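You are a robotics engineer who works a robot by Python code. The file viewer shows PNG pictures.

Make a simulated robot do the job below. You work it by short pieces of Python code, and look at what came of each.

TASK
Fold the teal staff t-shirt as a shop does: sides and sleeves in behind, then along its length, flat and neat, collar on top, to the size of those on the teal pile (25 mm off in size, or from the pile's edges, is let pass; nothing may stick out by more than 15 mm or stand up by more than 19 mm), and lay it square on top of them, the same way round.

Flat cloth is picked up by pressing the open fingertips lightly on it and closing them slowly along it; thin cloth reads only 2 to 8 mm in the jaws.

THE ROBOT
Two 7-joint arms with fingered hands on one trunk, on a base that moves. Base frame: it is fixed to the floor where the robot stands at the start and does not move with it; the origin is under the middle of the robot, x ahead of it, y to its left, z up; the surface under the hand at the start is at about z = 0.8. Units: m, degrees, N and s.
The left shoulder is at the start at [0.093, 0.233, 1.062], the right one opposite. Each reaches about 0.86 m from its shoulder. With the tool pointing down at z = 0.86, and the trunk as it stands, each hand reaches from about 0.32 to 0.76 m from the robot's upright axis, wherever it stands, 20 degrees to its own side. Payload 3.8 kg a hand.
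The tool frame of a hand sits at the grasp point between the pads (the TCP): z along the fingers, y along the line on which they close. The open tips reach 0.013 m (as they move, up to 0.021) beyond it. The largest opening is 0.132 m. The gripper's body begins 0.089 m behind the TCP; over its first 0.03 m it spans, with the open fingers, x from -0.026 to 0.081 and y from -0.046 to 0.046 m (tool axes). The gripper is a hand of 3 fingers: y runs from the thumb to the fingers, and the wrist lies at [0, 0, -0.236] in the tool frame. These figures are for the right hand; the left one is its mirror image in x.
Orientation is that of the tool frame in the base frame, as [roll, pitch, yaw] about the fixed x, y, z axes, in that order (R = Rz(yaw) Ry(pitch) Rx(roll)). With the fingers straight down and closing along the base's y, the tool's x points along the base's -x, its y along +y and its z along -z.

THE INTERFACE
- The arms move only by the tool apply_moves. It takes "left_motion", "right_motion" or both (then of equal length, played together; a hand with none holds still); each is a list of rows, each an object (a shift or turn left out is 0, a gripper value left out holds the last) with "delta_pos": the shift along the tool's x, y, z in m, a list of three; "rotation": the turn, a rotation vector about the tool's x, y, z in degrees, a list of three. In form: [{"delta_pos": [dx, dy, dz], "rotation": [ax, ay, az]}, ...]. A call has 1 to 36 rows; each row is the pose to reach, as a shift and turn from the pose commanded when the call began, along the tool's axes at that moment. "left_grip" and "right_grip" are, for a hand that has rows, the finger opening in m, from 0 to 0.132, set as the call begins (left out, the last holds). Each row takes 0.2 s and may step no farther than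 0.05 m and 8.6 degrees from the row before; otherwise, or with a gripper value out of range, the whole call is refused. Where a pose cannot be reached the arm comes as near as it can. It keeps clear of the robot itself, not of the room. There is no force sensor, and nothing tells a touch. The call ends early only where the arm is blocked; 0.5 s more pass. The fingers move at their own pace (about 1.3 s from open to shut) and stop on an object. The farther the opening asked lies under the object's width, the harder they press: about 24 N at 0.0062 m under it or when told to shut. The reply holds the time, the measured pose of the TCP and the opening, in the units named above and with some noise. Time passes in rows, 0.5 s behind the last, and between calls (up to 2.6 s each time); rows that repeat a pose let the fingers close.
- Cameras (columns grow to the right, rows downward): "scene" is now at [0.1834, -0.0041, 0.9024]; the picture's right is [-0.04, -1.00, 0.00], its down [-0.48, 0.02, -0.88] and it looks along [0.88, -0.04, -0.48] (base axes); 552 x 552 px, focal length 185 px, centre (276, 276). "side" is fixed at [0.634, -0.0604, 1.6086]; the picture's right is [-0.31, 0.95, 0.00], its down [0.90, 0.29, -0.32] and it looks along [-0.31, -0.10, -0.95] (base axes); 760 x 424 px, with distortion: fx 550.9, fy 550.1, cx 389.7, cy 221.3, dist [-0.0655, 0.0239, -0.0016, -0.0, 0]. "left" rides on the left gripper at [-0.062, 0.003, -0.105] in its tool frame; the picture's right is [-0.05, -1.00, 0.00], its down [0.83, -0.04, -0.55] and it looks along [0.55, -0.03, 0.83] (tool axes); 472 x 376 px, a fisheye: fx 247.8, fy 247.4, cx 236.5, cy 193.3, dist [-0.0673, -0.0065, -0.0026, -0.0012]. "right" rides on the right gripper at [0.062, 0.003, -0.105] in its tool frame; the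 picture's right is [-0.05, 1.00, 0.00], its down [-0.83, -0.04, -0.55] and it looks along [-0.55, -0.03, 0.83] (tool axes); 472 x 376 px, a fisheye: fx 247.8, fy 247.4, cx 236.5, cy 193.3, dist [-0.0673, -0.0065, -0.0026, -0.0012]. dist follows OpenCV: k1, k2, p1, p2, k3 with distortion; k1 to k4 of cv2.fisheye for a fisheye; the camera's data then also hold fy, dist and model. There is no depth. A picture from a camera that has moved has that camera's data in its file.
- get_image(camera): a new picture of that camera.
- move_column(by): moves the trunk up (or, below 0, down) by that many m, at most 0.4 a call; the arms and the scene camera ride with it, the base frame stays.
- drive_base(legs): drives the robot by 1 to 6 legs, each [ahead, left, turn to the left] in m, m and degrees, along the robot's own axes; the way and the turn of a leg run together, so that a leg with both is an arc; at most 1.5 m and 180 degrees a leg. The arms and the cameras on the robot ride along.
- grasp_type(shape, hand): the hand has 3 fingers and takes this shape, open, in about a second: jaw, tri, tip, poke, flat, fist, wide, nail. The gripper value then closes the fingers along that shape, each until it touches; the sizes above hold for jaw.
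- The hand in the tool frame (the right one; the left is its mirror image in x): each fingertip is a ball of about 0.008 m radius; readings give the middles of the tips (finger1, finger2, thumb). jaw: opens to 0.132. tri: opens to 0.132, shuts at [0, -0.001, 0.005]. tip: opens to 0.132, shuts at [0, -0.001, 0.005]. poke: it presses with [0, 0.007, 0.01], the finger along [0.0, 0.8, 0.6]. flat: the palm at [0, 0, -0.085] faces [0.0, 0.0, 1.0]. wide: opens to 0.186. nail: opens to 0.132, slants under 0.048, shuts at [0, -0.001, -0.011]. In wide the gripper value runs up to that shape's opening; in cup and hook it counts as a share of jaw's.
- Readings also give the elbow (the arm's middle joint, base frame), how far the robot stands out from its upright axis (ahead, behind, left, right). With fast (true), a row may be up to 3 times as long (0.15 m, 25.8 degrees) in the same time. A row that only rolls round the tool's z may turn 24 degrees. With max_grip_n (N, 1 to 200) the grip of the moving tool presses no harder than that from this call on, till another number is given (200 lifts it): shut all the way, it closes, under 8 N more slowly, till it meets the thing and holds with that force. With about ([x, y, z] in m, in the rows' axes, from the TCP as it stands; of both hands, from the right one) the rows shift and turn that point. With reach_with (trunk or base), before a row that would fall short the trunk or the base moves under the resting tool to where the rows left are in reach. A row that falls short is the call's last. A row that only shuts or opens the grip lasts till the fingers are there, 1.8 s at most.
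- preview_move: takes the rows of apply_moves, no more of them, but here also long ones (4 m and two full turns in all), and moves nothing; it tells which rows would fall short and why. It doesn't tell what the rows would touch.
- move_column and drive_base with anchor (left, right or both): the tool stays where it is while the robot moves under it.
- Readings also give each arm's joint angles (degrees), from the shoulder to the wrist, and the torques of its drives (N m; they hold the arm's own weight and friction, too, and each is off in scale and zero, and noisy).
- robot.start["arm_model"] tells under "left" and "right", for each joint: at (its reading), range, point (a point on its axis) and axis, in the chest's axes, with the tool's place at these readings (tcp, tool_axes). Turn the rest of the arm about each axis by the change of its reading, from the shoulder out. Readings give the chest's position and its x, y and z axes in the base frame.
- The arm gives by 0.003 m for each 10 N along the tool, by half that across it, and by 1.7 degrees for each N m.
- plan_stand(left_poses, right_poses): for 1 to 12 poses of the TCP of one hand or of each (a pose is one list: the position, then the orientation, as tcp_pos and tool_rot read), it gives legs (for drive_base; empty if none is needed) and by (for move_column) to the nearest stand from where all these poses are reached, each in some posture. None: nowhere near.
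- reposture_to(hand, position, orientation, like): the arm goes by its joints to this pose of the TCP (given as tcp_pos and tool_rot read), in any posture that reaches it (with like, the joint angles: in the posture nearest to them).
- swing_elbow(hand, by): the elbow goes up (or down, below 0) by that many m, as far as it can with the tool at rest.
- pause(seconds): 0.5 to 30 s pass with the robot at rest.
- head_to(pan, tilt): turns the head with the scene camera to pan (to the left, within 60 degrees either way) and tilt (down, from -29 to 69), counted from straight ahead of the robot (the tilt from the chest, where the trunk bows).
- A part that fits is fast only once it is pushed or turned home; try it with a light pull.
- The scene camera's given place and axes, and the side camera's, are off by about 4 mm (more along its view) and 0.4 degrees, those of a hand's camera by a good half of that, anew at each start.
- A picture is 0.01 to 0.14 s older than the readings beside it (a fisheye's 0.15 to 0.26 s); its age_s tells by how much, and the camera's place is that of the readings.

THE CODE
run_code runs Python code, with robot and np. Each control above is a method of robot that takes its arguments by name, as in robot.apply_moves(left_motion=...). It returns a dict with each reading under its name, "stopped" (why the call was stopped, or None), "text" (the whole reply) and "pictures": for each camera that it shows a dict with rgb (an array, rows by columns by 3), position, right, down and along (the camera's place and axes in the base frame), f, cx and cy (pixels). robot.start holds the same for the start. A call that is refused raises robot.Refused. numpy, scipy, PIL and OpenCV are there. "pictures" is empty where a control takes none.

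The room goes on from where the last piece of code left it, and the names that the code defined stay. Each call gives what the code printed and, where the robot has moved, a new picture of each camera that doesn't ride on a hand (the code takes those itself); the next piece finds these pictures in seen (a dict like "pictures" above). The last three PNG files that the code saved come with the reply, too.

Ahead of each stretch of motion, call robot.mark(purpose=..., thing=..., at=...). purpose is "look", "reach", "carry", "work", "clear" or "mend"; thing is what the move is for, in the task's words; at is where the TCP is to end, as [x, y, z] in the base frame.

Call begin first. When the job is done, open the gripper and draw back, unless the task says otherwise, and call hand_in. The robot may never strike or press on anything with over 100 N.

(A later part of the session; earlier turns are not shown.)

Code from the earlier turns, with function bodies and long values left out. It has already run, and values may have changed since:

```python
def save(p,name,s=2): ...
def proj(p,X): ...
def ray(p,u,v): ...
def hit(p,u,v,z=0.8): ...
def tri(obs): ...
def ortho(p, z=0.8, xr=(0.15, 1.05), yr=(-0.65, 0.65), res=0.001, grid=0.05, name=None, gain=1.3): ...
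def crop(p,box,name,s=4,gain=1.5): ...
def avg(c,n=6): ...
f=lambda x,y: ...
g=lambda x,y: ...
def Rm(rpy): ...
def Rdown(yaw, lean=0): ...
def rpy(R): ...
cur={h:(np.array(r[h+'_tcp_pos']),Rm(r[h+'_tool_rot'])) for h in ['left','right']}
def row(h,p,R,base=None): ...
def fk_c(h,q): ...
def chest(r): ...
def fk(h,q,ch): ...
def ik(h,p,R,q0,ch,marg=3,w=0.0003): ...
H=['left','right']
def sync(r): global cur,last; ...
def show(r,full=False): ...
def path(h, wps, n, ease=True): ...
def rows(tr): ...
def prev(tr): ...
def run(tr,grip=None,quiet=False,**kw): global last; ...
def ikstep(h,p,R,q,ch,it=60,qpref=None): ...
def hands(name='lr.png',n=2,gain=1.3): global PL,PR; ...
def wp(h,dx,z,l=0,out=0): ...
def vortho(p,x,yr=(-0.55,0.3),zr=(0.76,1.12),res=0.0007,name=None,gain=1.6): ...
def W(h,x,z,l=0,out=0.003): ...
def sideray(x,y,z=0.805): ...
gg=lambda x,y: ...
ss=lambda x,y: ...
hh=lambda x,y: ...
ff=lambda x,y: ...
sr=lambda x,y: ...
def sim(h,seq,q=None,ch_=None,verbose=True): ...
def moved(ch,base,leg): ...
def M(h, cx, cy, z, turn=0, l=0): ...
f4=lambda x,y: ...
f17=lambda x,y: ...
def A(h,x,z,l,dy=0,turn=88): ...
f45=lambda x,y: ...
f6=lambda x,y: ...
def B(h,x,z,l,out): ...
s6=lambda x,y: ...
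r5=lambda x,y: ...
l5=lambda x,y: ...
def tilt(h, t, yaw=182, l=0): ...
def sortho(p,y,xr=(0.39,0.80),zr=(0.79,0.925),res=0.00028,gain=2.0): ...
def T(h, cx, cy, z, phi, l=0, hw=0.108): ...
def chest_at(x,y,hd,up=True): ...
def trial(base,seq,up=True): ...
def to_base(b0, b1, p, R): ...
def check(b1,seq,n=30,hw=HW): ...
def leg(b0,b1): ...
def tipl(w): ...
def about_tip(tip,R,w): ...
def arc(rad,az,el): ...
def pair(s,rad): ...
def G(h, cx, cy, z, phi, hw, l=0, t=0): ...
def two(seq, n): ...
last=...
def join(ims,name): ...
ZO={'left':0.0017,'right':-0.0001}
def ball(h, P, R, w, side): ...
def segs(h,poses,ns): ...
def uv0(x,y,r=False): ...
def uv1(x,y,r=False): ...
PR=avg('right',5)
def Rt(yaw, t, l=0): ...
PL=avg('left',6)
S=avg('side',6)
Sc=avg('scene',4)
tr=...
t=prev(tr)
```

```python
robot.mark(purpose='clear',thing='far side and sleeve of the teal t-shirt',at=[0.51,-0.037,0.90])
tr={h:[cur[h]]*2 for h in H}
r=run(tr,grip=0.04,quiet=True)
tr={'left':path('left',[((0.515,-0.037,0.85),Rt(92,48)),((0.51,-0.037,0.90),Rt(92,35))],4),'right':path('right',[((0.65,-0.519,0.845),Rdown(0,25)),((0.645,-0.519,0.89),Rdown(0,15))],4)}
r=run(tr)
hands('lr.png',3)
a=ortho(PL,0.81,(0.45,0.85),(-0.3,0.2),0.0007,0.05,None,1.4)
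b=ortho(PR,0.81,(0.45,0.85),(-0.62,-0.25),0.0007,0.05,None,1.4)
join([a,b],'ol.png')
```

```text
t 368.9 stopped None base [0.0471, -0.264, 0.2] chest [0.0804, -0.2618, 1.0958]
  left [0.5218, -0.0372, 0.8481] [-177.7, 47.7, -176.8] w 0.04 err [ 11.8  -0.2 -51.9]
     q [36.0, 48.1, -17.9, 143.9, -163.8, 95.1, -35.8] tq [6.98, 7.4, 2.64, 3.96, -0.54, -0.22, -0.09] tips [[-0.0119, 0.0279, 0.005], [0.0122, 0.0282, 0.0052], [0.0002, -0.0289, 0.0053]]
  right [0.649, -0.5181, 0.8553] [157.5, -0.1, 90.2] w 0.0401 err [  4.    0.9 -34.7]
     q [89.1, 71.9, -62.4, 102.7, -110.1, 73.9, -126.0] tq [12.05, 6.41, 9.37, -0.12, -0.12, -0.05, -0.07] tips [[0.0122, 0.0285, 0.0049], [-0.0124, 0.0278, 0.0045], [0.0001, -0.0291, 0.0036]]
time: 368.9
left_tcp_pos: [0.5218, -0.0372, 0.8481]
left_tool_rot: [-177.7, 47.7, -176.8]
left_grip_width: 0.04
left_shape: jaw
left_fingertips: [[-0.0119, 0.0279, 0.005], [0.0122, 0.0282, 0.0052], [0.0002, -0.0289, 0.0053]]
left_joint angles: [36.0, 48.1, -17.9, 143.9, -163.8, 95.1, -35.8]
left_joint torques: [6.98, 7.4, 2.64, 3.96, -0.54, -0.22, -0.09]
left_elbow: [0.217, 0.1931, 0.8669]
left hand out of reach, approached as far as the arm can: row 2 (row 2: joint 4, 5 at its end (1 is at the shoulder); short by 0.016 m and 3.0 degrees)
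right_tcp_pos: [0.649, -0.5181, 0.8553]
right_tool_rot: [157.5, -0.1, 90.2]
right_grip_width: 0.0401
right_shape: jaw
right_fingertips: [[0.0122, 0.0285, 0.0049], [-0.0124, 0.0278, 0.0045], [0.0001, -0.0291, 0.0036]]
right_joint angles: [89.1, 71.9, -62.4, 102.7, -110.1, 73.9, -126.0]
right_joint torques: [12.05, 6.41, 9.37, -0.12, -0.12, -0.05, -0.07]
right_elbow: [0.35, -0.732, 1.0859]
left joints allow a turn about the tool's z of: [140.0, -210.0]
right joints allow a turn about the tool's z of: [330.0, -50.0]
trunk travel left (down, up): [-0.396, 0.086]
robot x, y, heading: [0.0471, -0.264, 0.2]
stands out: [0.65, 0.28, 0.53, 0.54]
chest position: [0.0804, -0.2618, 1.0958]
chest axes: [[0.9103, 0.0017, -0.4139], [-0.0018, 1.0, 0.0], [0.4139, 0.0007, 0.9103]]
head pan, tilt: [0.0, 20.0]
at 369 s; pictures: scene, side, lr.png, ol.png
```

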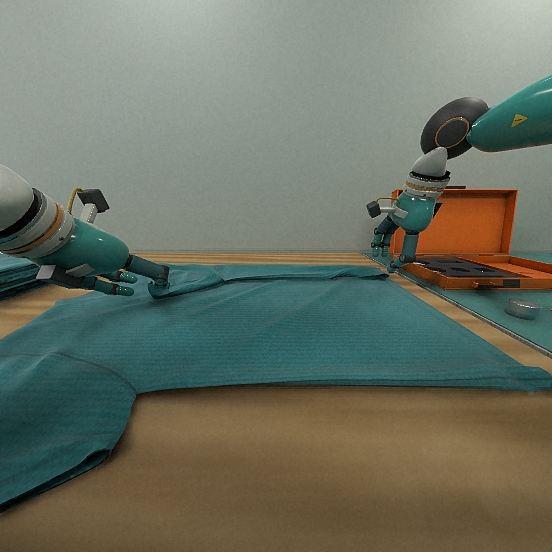

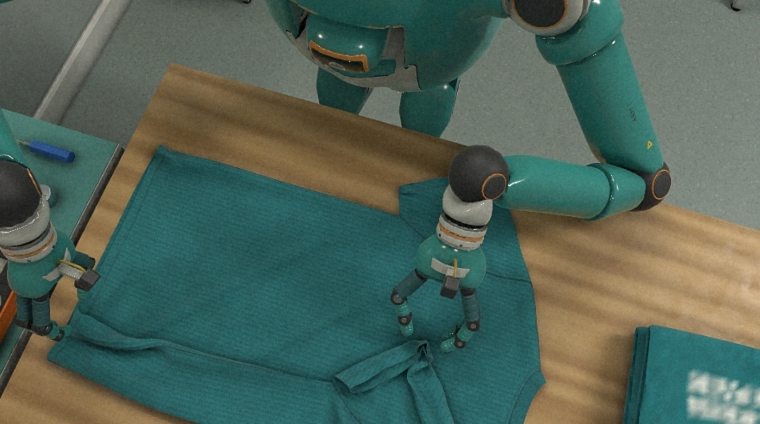

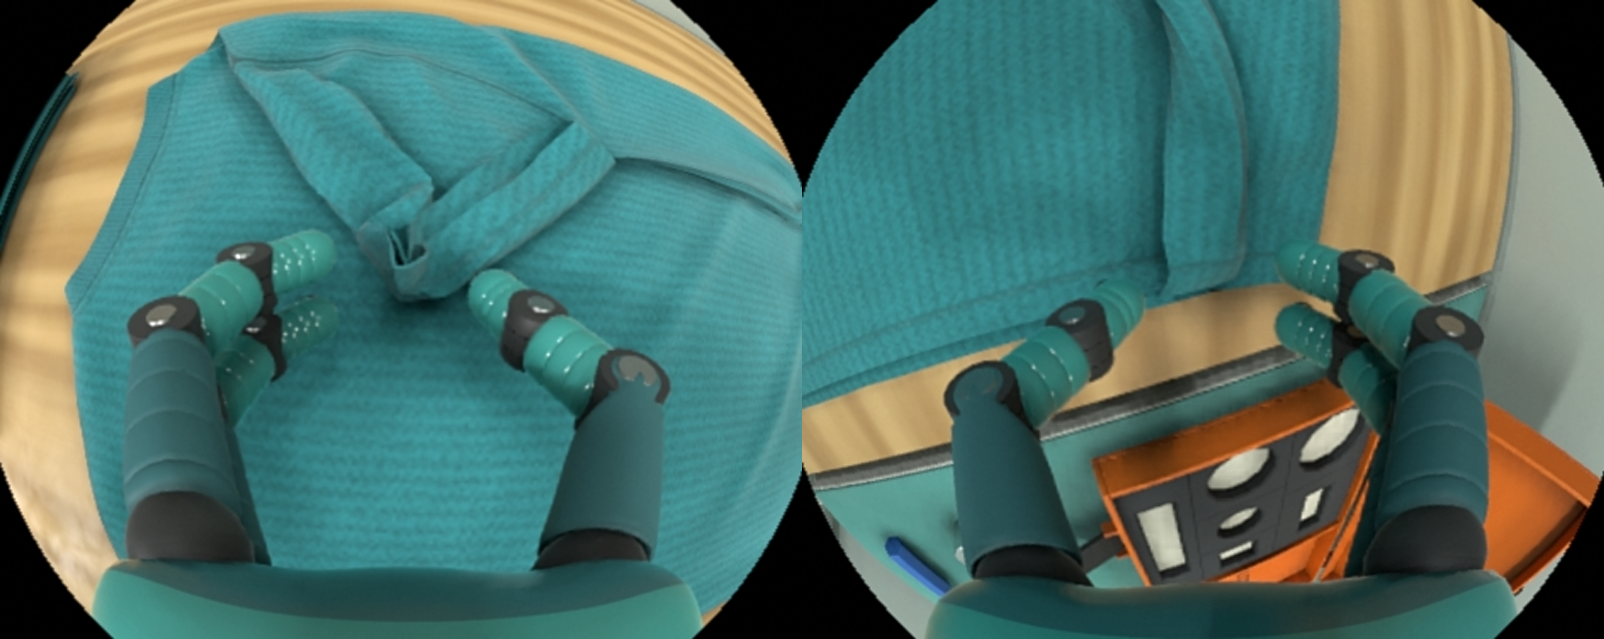

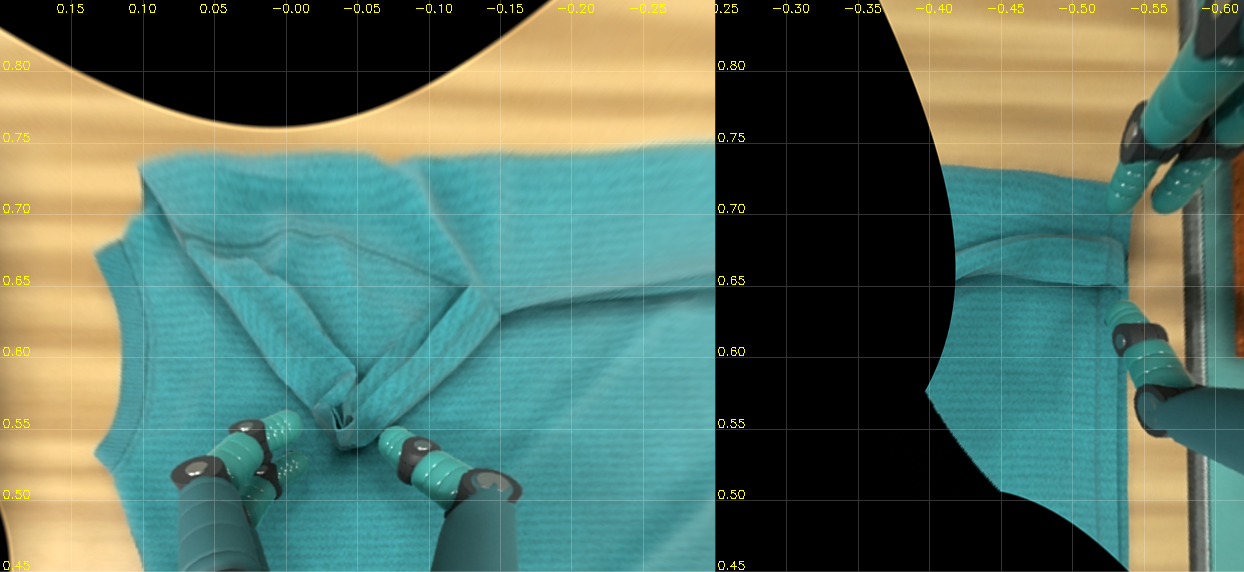

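```python
sync(last); print(ZO)
def PV(tr):
    t=robot.preview_move(**rows(tr))['text']; return 'OK' if 'every row' in t else ' | '.join(l for l in t.split('\n') if 'fingertips' not in l)[:400]
for l in (-20,-15,-10,-5,0):
    R=Rdown(0,l)
    p0=ball('right',(0.705,-0.515,0.85),R,0.03,1); p1=ball('right',(0.70,-0.515,0.815),R,0.03,1); p2=ball('right',(0.60,-0.515,0.815),R,0.03,1)
    print('R',l,PV({'right':segs('right',[p0,p1,p2],[8,2,6])}))
for l in (-20,-15,-10):
    R=Rdown(0,l)
    p00=(np.array([0.55,-0.04,0.89]),Rt(70,30))
    p0=ball('left',(0.635,-0.048,0.87),R,0.03,1); p1=ball('left',(0.63,-0.048,0.815),R,0.03,1); p2=ball('left',(0.48,-0.035,0.815),R,0.03,1)
    print('L',l,PV({'left':segs('left',[p00,p0,p1,p2],[4,12,2,6])}))
crop(PL,(150,40,400,200),'c.png',5,1.4)
```

```text
{'left': 0.0017, 'right': -0.0001}
R -20 right hand would fall short: row 8, 9, 10 (row 8: joint 7 at its end (1 is at the shoulder); short by 0.003 m and 3.0 degrees; another posture of the arm reaches the last pose; with reach_with the robot looks for a place from which the rows are in reach)
R -15 OK
R -10 OK
R -5 OK
R 0 OK
L -20 OK
L -15 OK
L -10 OK
at 369 s; pictures: scene, side, c.png
```

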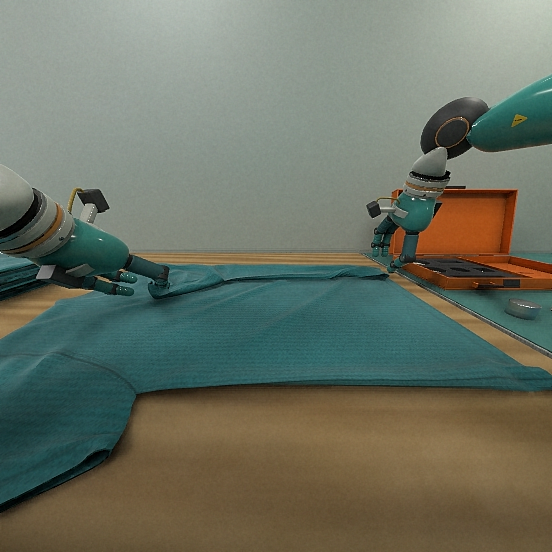

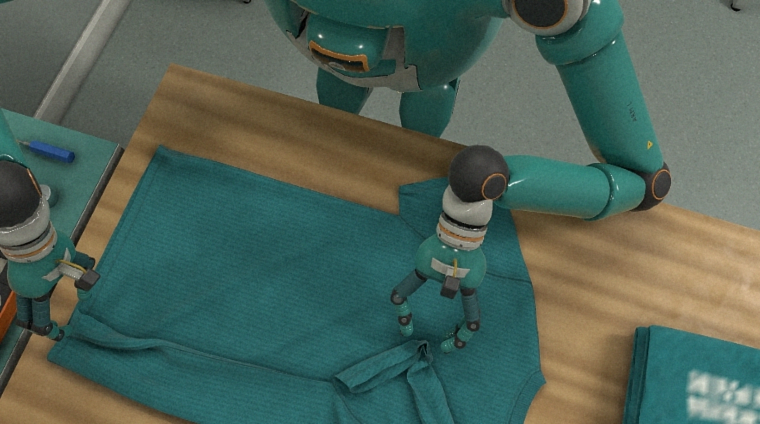

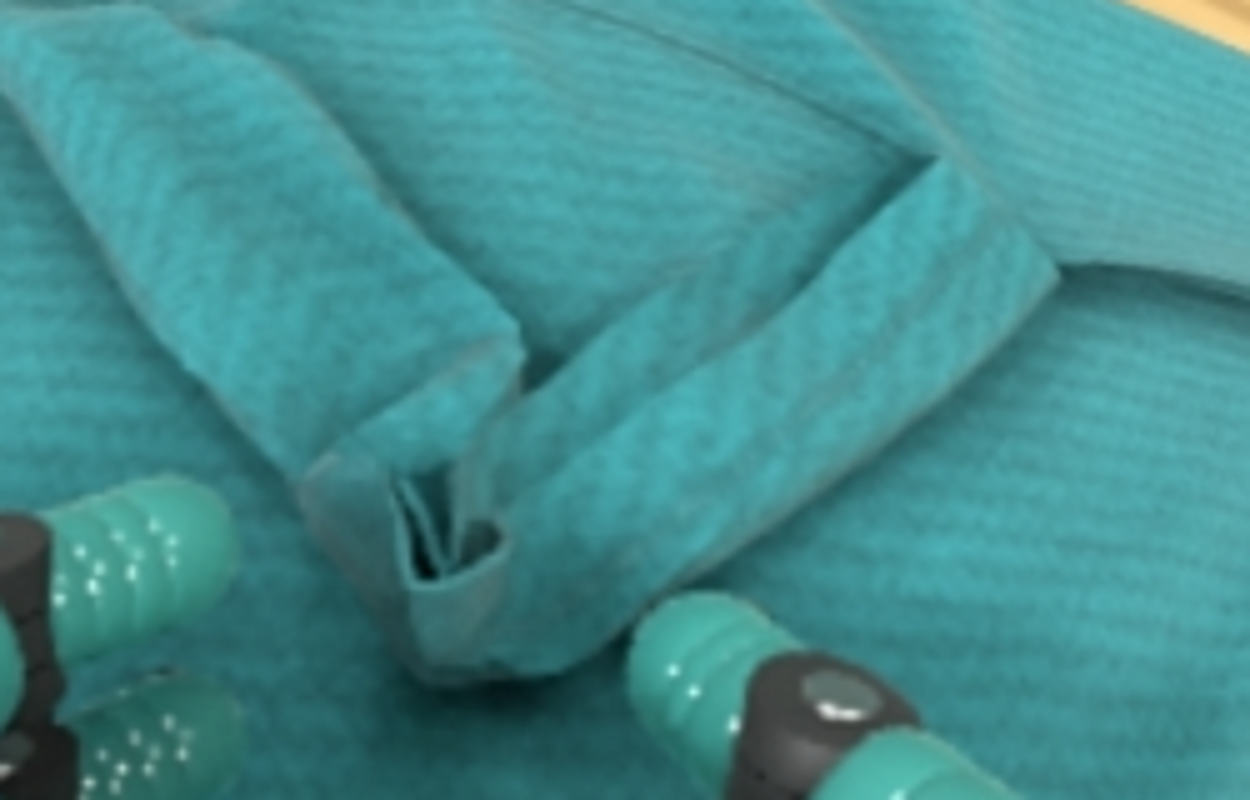

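```python
robot.mark(purpose='reach',thing='curled sleeve and hem corner of the teal t-shirt',at=[0.61,-0.048,0.85])
RL=Rdown(0,-20); RR=Rdown(0,-15)
p00=(np.array([0.55,-0.04,0.885]),Rt(70,30))
tr={'left':segs('left',[p00,ball('left',(0.64,-0.048,0.86),RL,0.03,1),ball('left',(0.64,-0.048,0.84),RL,0.03,1)],[4,12,2]),
    'right':path('right',[ball('right',(0.705,-0.518,0.85),Rdown(0,0),0.03,1),ball('right',(0.707,-0.518,0.835),RR,0.03,1)],18)}
s=PV(tr); print(s)
if s=='OK':
    r=run(tr,grip=0.03)
    hands('lr.png',3)
    a=ortho(PL,0.81,(0.45,0.85),(-0.3,0.2),0.0007,0.05,None,1.4)
    b=ortho(PR,0.81,(0.45,0.85),(-0.62,-0.25),0.0007,0.05,None,1.4)
    join([a,b],'ol.png')
```

```text
OK
t 372.9 stopped None base [0.0471, -0.264, 0.2] chest [0.0801, -0.2618, 1.0968]
  left [0.6191, -0.048, 0.8543] [-160.1, 0.1, 90.0] w 0.029 err [-0.5  0.  -0.1]
     q [101.7, 46.5, -67.8, 56.1, -83.4, 106.3, -147.2] tq [17.42, 6.93, 4.59, 1.4, 0.17, 0.29, -0.04] tips [[-0.0123, 0.023, 0.0051], [0.0118, 0.023, 0.0052], [0.0, -0.0235, 0.004]]
  right [0.6859, -0.517, 0.8469] [-165.1, -0.2, 89.8] w 0.0301 err [0.3 1.  1.1]
     q [106.8, 34.4, -69.1, 20.0, -91.9, 102.9, -171.2] tq [16.17, 5.56, 2.76, 0.22, 0.08, 0.41, 0.01] tips [[0.0129, 0.023, 0.0044], [-0.012, 0.0233, 0.005], [-0.0003, -0.0235, 0.0044]]
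at 373 s; pictures: scene, side, lr.png, ol.png
```

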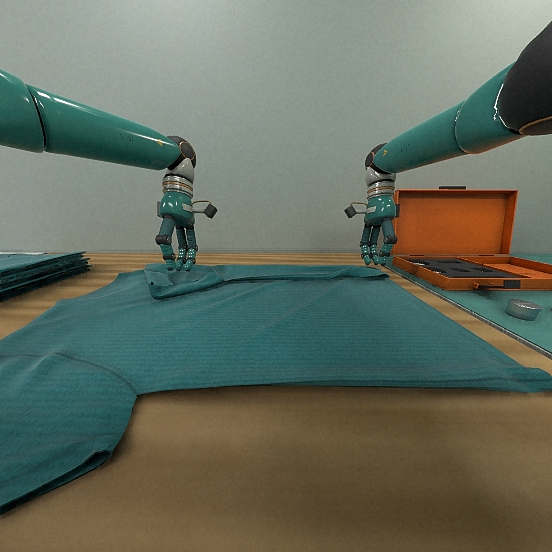

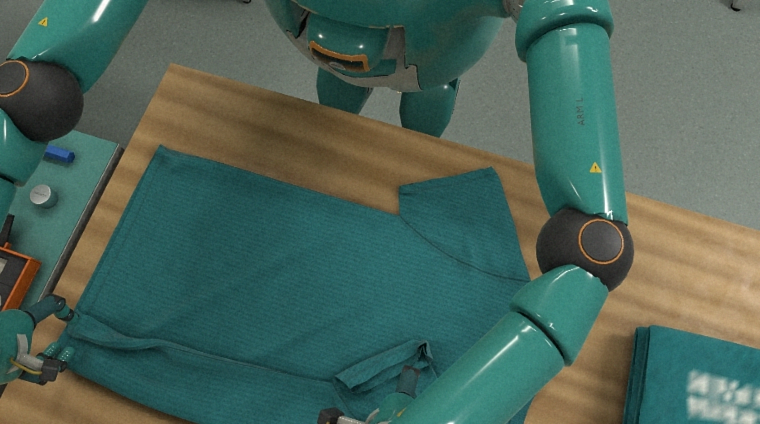

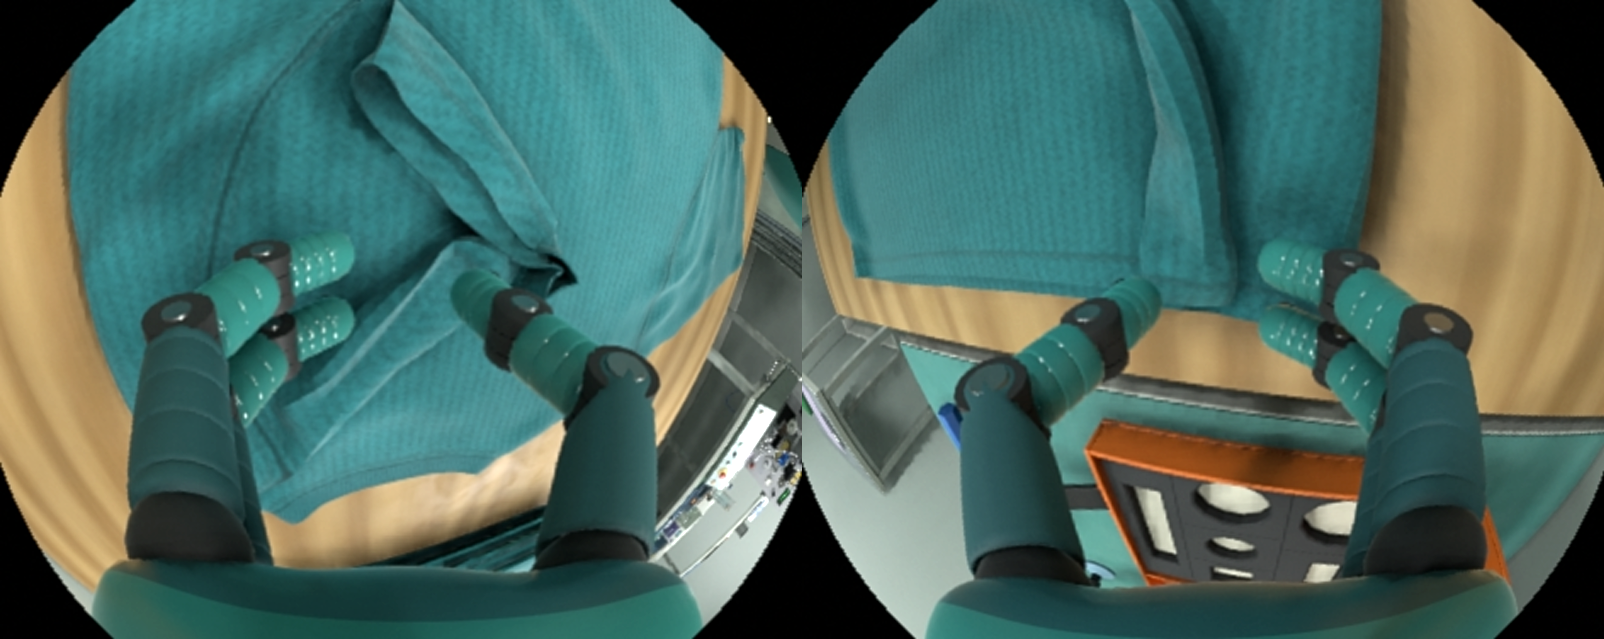

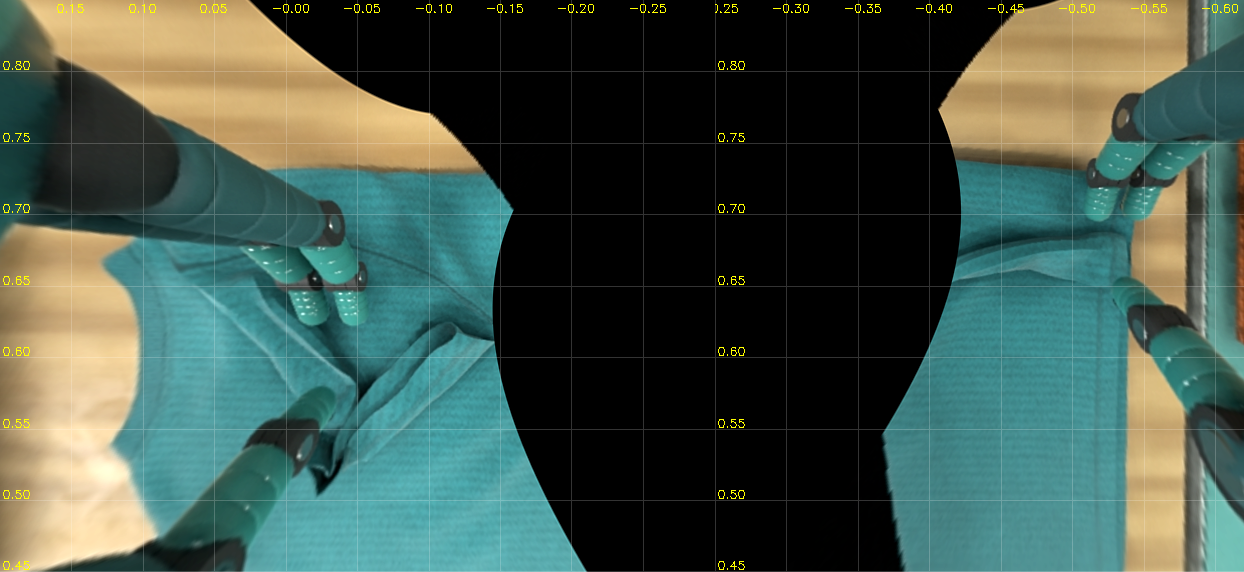

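```python
robot.mark(purpose='work',thing='curled sleeve and hem corner of the teal t-shirt',at=[0.46,-0.042,0.85])
tr={'left':segs('left',[ball('left',(0.63,-0.051,0.8165),RL,0.03,1),ball('left',(0.56,-0.047,0.8155),RL,0.03,1),ball('left',(0.485,-0.04,0.8155),RL,0.03,1),ball('left',(0.465,-0.04,0.85),RL,0.03,1)],[3,5,5,3]),
    'right':segs('right',[ball('right',(0.703,-0.512,0.8152),RR,0.03,1),ball('right',(0.655,-0.512,0.8148),RR,0.03,1),ball('right',(0.60,-0.512,0.8148),RR,0.03,1),ball('right',(0.58,-0.512,0.85),RR,0.03,1)],[3,5,5,3])}
s=PV(tr); print(s)
if s=='OK':
    r=run(tr)
    hands('lr.png',3)
    S=avg('side',4); ortho(S,0.805,(0.15,0.85),(-0.68,0.3),0.0008,0.05,'o.png',1.4)
```

```text
OK
t 376.5 stopped None base [0.0471, -0.264, 0.2] chest [0.0802, -0.2619, 1.0963]
  left [0.4446, -0.0404, 0.8648] [-160.1, -0.1, 90.1] w 0.029 err [-0.  -0.4  0.4]
     q [90.9, 71.0, -62.5, 110.9, -73.9, 98.9, -118.0] tq [12.54, 6.35, 5.01, 0.85, 0.38, 0.32, -0.11] tips [[-0.0123, 0.023, 0.0051], [0.0118, 0.023, 0.0052], [0.0, -0.0235, 0.004]]
  right [0.5587, -0.5113, 0.8616] [-165.0, -0.1, 89.9] w 0.0301 err [0.1 0.7 0.8]
     q [93.7, 63.4, -61.8, 85.9, -82.5, 102.5, -135.3] tq [13.26, 5.86, 8.49, -0.25, 0.27, 0.39, -0.1] tips [[0.0129, 0.023, 0.0044], [-0.012, 0.0233, 0.005], [-0.0003, -0.0235, 0.0044]]
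at 376 s; pictures: scene, side, lr.png, o.png
```

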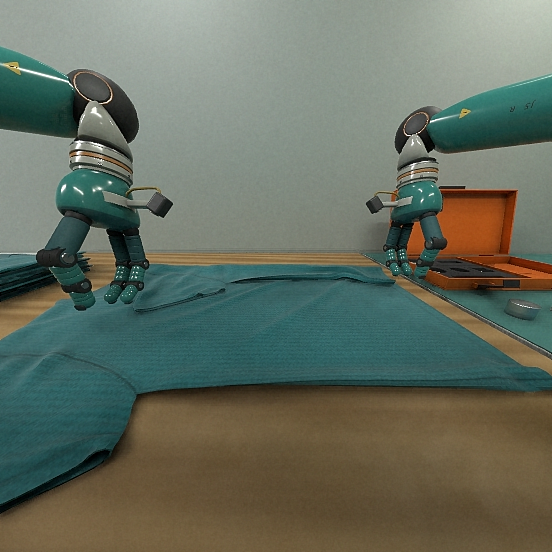

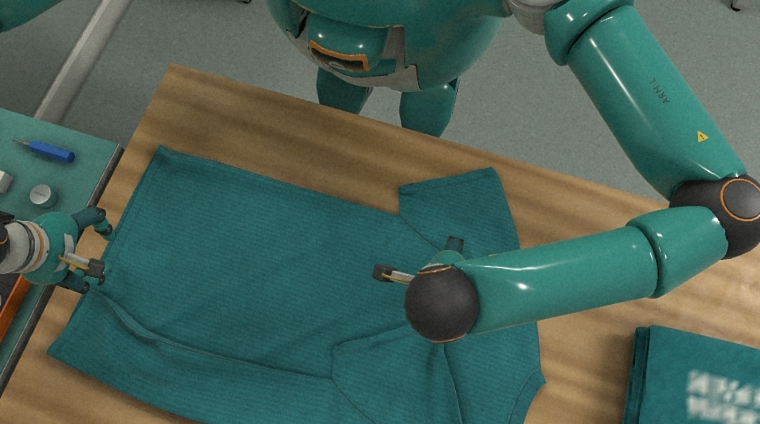

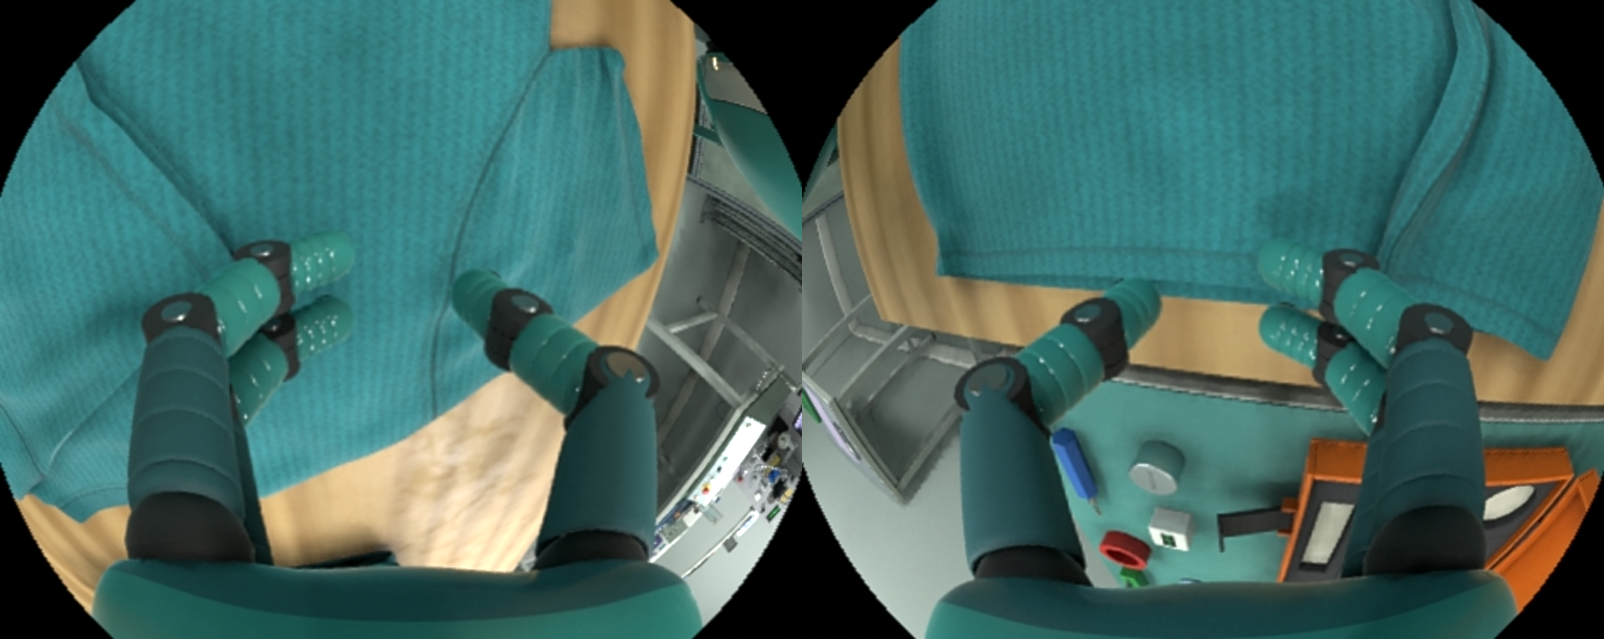

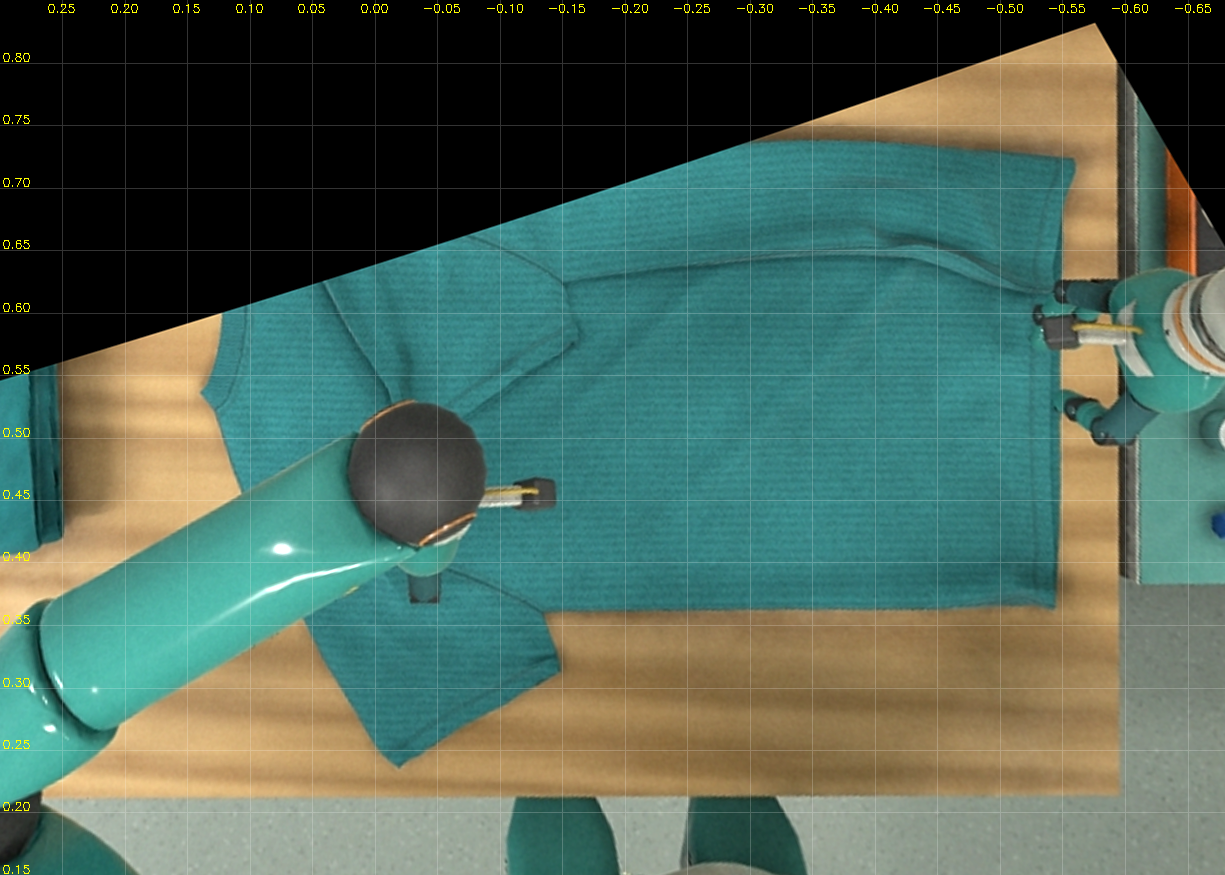

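```python
robot.mark(purpose='work',thing='rolled edge of the far side flap',at=[0.56,-0.47,0.86])
RR=Rdown(0,-12)
tr={'right':segs('right',[ball('right',(0.67,-0.455,0.84),RR,0.03,1),ball('right',(0.68,-0.45,0.8155),RR,0.03,1),ball('right',(0.605,-0.45,0.814),RR,0.03,1),ball('right',(0.585,-0.48,0.85),Rdown(0,-5),0.03,1)],[5,2,6,3])}
s=PV(tr); print(s)
if s=='OK':
    r=run(tr)
    S=avg('side',4); ortho(S,0.805,(0.15,0.85),(-0.68,0.3),0.0008,0.05,'o.png',1.4)
b0=last['robot x, y, heading']
for bx in (-0.08,-0.10,-0.13):
    b1=[bx,-0.264,0.2]
    W={'left':[((0.262,-0.026,0.815),Rdown(0,0)),((0.16,-0.026,0.835),Rdown(0,0)),((0.3675,-0.026,0.98),Rdown(0,0)),((0.58,-0.026,0.835),Rdown(0,0)),((0.66,-0.026,0.825),Rdown(0,20))],
       'right':[((0.385,-0.52,0.813),Rdown(0,0)),((0.285,-0.52,0.83),Rdown(0,0)),((0.3675,-0.52,0.88),Rdown(0,-10)),((0.445,-0.52,0.83),Rdown(0,-20)),((0.52,-0.52,0.825),Rdown(0,20))]}
    tr={h:segs(h,[to_base(b0,b1,*w) for w in W[h]],[3,3,6,6,4]) for h in H}
    print(bx,PV(tr))
```

```text
OK
t 380.1 stopped None base [0.0471, -0.264, 0.2] chest [0.0799, -0.2619, 1.097]
  left [0.4447, -0.0404, 0.8646] [-160.0, 0.0, 90.1] w 0.029 err [ 0.1 -0.4  0.2]
     q [90.8, 70.9, -62.5, 110.8, -73.9, 98.9, -118.1] tq [12.66, 6.56, 5.16, 0.93, 0.22, 0.3, -0.03] tips [[-0.0123, 0.023, 0.0051], [0.0118, 0.023, 0.0052], [0.0, -0.0235, 0.004]]
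  right [0.5615, -0.4796, 0.8575] [-175.2, 0.0, 90.1] w 0.03 err [-0.5  0.4  0.6]
     q [93.6, 64.7, -62.4, 96.8, -88.4, 94.4, -126.9] tq [12.47, 5.41, 8.69, -0.07, 0.15, 0.23, -0.1] tips [[0.0129, 0.023, 0.0044], [-0.012, 0.0233, 0.005], [-0.0003, -0.0235, 0.0044]]
-0.08 left hand would fall short: row 4, 5, 6, 7, 8 (row 4: joint 4 at its end (1 is at the shoulder); short by 0.009 m and 0.0 degrees; another posture of the arm reaches the last pose; with reach_with the robot looks for a place from which the rows are in reach)
-0.1 left hand would fall short: row 5, 6, 7 (row 5: joint 4 at its end (1 is at the shoulder); short by 0.028 m and 0.0 degrees; another posture of the arm reaches the last pose; with reach_with the robot looks for a place from which the rows are in reach)
-0.13 left hand would fall short: row 6, 18, 19, 20, 21, 22 (row 6: joint 4 at its end (1 is at the shoulder); short by 0.033 m and 0.0 degrees; the last pose is in reach with the trunk moved by -0.05 m; with reach_with the robot looks for a place from which the rows are in reach)
at 380 s; pictures: scene, side, o.png
```

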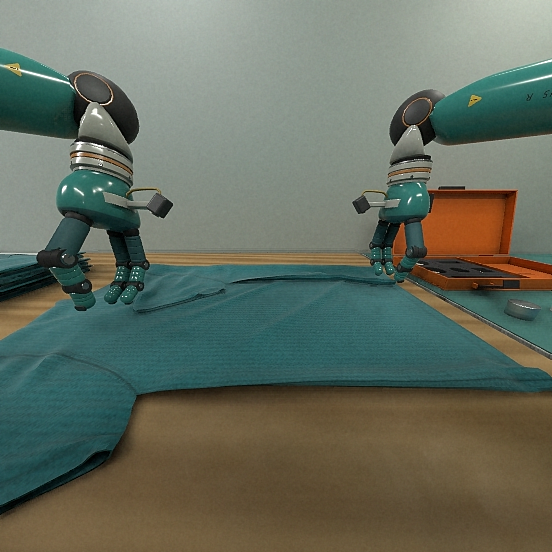

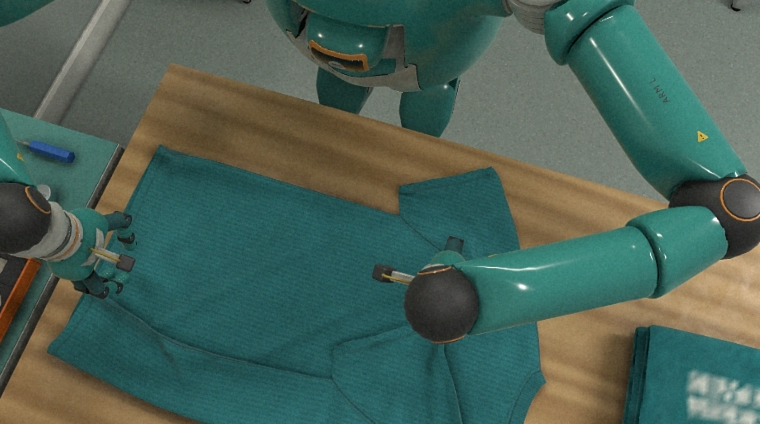

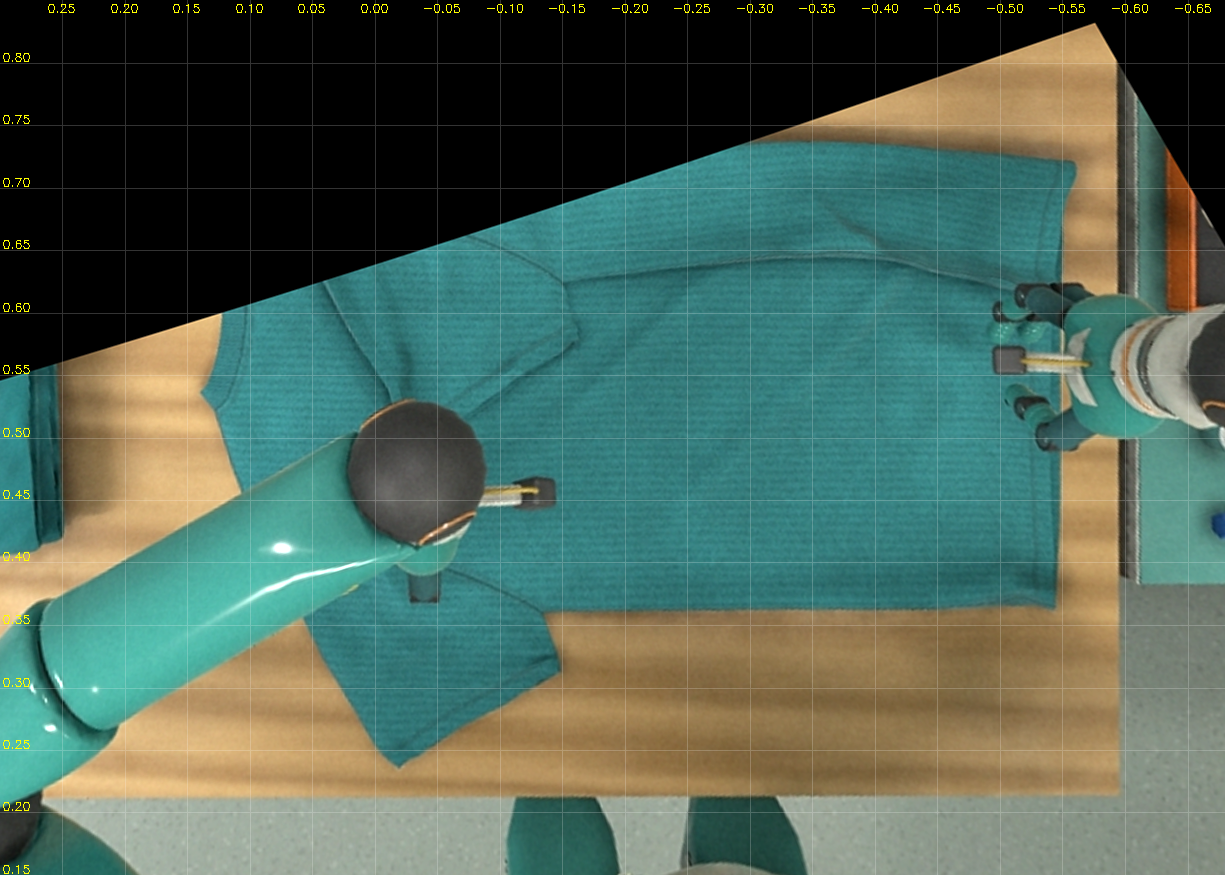

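```python
print(cur['left'][0],cur['right'][0],last['time'])
b0=last['robot x, y, heading']
for bx in (-0.085,-0.095):
    b1=[bx,-0.264,0.2]
    W={'left':[((0.262,-0.026,0.815),Rdown(0,0)),((0.16,-0.026,0.835),Rdown(0,-24)),((0.3675,-0.026,0.98),Rdown(0,-10)),((0.58,-0.026,0.835),Rdown(0,0)),((0.68,-0.026,0.825),Rdown(0,25))],
       'right':[((0.385,-0.52,0.813),Rdown(0,0)),((0.285,-0.52,0.83),Rdown(0,0)),((0.3675,-0.52,0.88),Rdown(0,-10)),((0.445,-0.52,0.83),Rdown(0,-20)),((0.52,-0.52,0.825),Rdown(0,20))]}
    tr={h:segs(h,[to_base(b0,b1,*w) for w in W[h]],[3,3,6,6,4]) for h in H}
    print(bx,PV(tr))
```

```text
[ 0.445 -0.04   0.864] [ 0.562 -0.48   0.857] 380.1
-0.085 OK
-0.095 OK
at 380 s; pictures: scene, side
```

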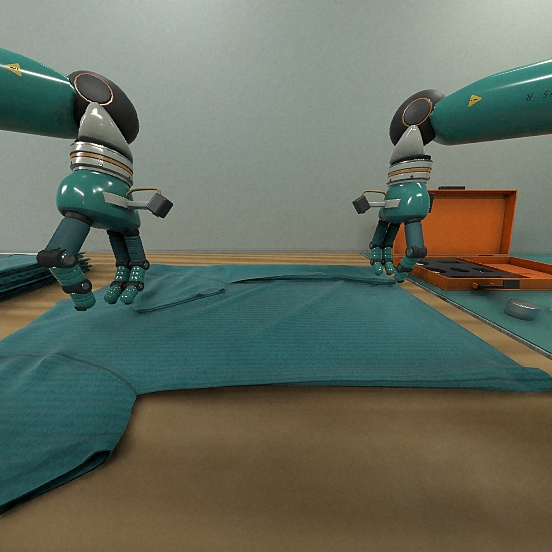

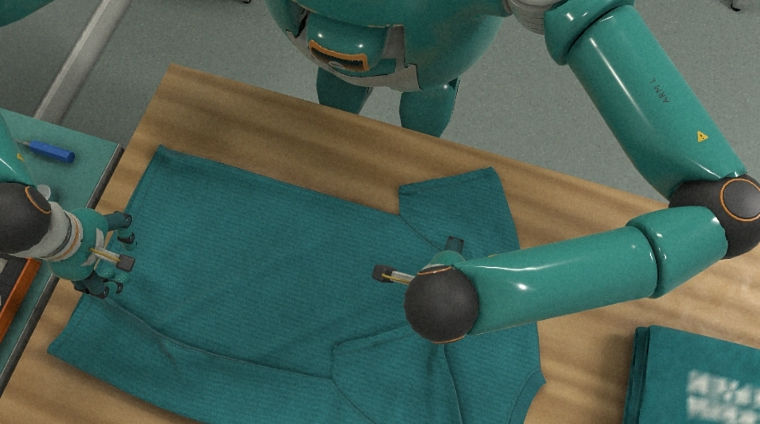

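```python
robot.mark(purpose='reach',thing='near cuff corner and near hem corner of the teal t-shirt',at=[0.262,-0.026,0.84])
b0=last['robot x, y, heading']
r=robot.drive_base(legs=[leg(b0,[-0.092,-0.264,0.2])]); sync(r); show(r)
tr={'left':path('left',[((0.264,-0.026,0.84),Rdown(0,0))],6),'right':path('right',[((0.386,-0.515,0.84),Rdown(0,0))],6)}
s=PV(tr); print(s)
if s=='OK':
    r=run(tr,grip=0.028)
    hands('lr.png',3)
    a=ortho(PL,0.803,(0.18,0.45),(-0.2,0.1),0.0005,0.025,None,1.4)
    b=ortho(PR,0.803,(0.28,0.55),(-0.62,-0.38),0.0005,0.025,None,1.4)
    join([a,b],'ol.png')
```

```text
t 381.7 stopped None base [-0.0893, -0.2618, 0.3] chest [-0.058, -0.262, 1.097]
  left [0.3061, -0.0391, 0.8649] [-160.1, 0.0, 90.3] w 0.029 err [0. 0. 0.]
     q [90.8, 70.9, -62.5, 110.8, -73.9, 98.9, -118.1] tq [12.43, 6.31, 5.22, 0.7, 0.21, 0.23, -0.05] tips [[-0.0123, 0.023, 0.0051], [0.0118, 0.023, 0.0052], [0.0, -0.0235, 0.004]]
  right [0.4249, -0.4774, 0.8578] [-175.1, 0.0, 90.4] w 0.03 err [0. 0. 0.]
     q [93.7, 64.5, -62.4, 96.6, -88.3, 94.5, -127.0] tq [12.49, 5.62, 8.56, 0.0, 0.05, 0.1, -0.03] tips [[0.0129, 0.023, 0.0044], [-0.012, 0.0233, 0.005], [-0.0003, -0.0235, 0.0044]]
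OK
t 383.4 stopped None base [-0.0897, -0.2618, 0.3] chest [-0.0576, -0.262, 1.097]
  left [0.2641, -0.0259, 0.8393] [-180.0, 0.0, 89.9] w 0.0274 err [ 0.1  0.1 -0.7]
     q [83.0, 83.8, -60.4, 137.7, -92.7, 84.2, -105.9] tq [9.07, 6.65, 4.15, 0.91, -0.07, 0.23, 0.02] tips [[-0.0124, 0.022, 0.0049], [0.0124, 0.022, 0.0046], [0.0007, -0.0235, 0.004]]
  right [0.3857, -0.5148, 0.84] [-179.8, 0.1, 90.0] w 0.0291 err [-0.3  0.2  0. ]
     q [86.7, 75.5, -60.9, 111.3, -91.7, 87.5, -123.6] tq [10.55, 6.11, 8.52, -0.28, 0.11, 0.21, -0.1] tips [[0.0121, 0.0228, 0.0052], [-0.0117, 0.0219, 0.0052], [0.0003, -0.0235, 0.0039]]
at 383 s; pictures: scene, side, lr.png, ol.png
```

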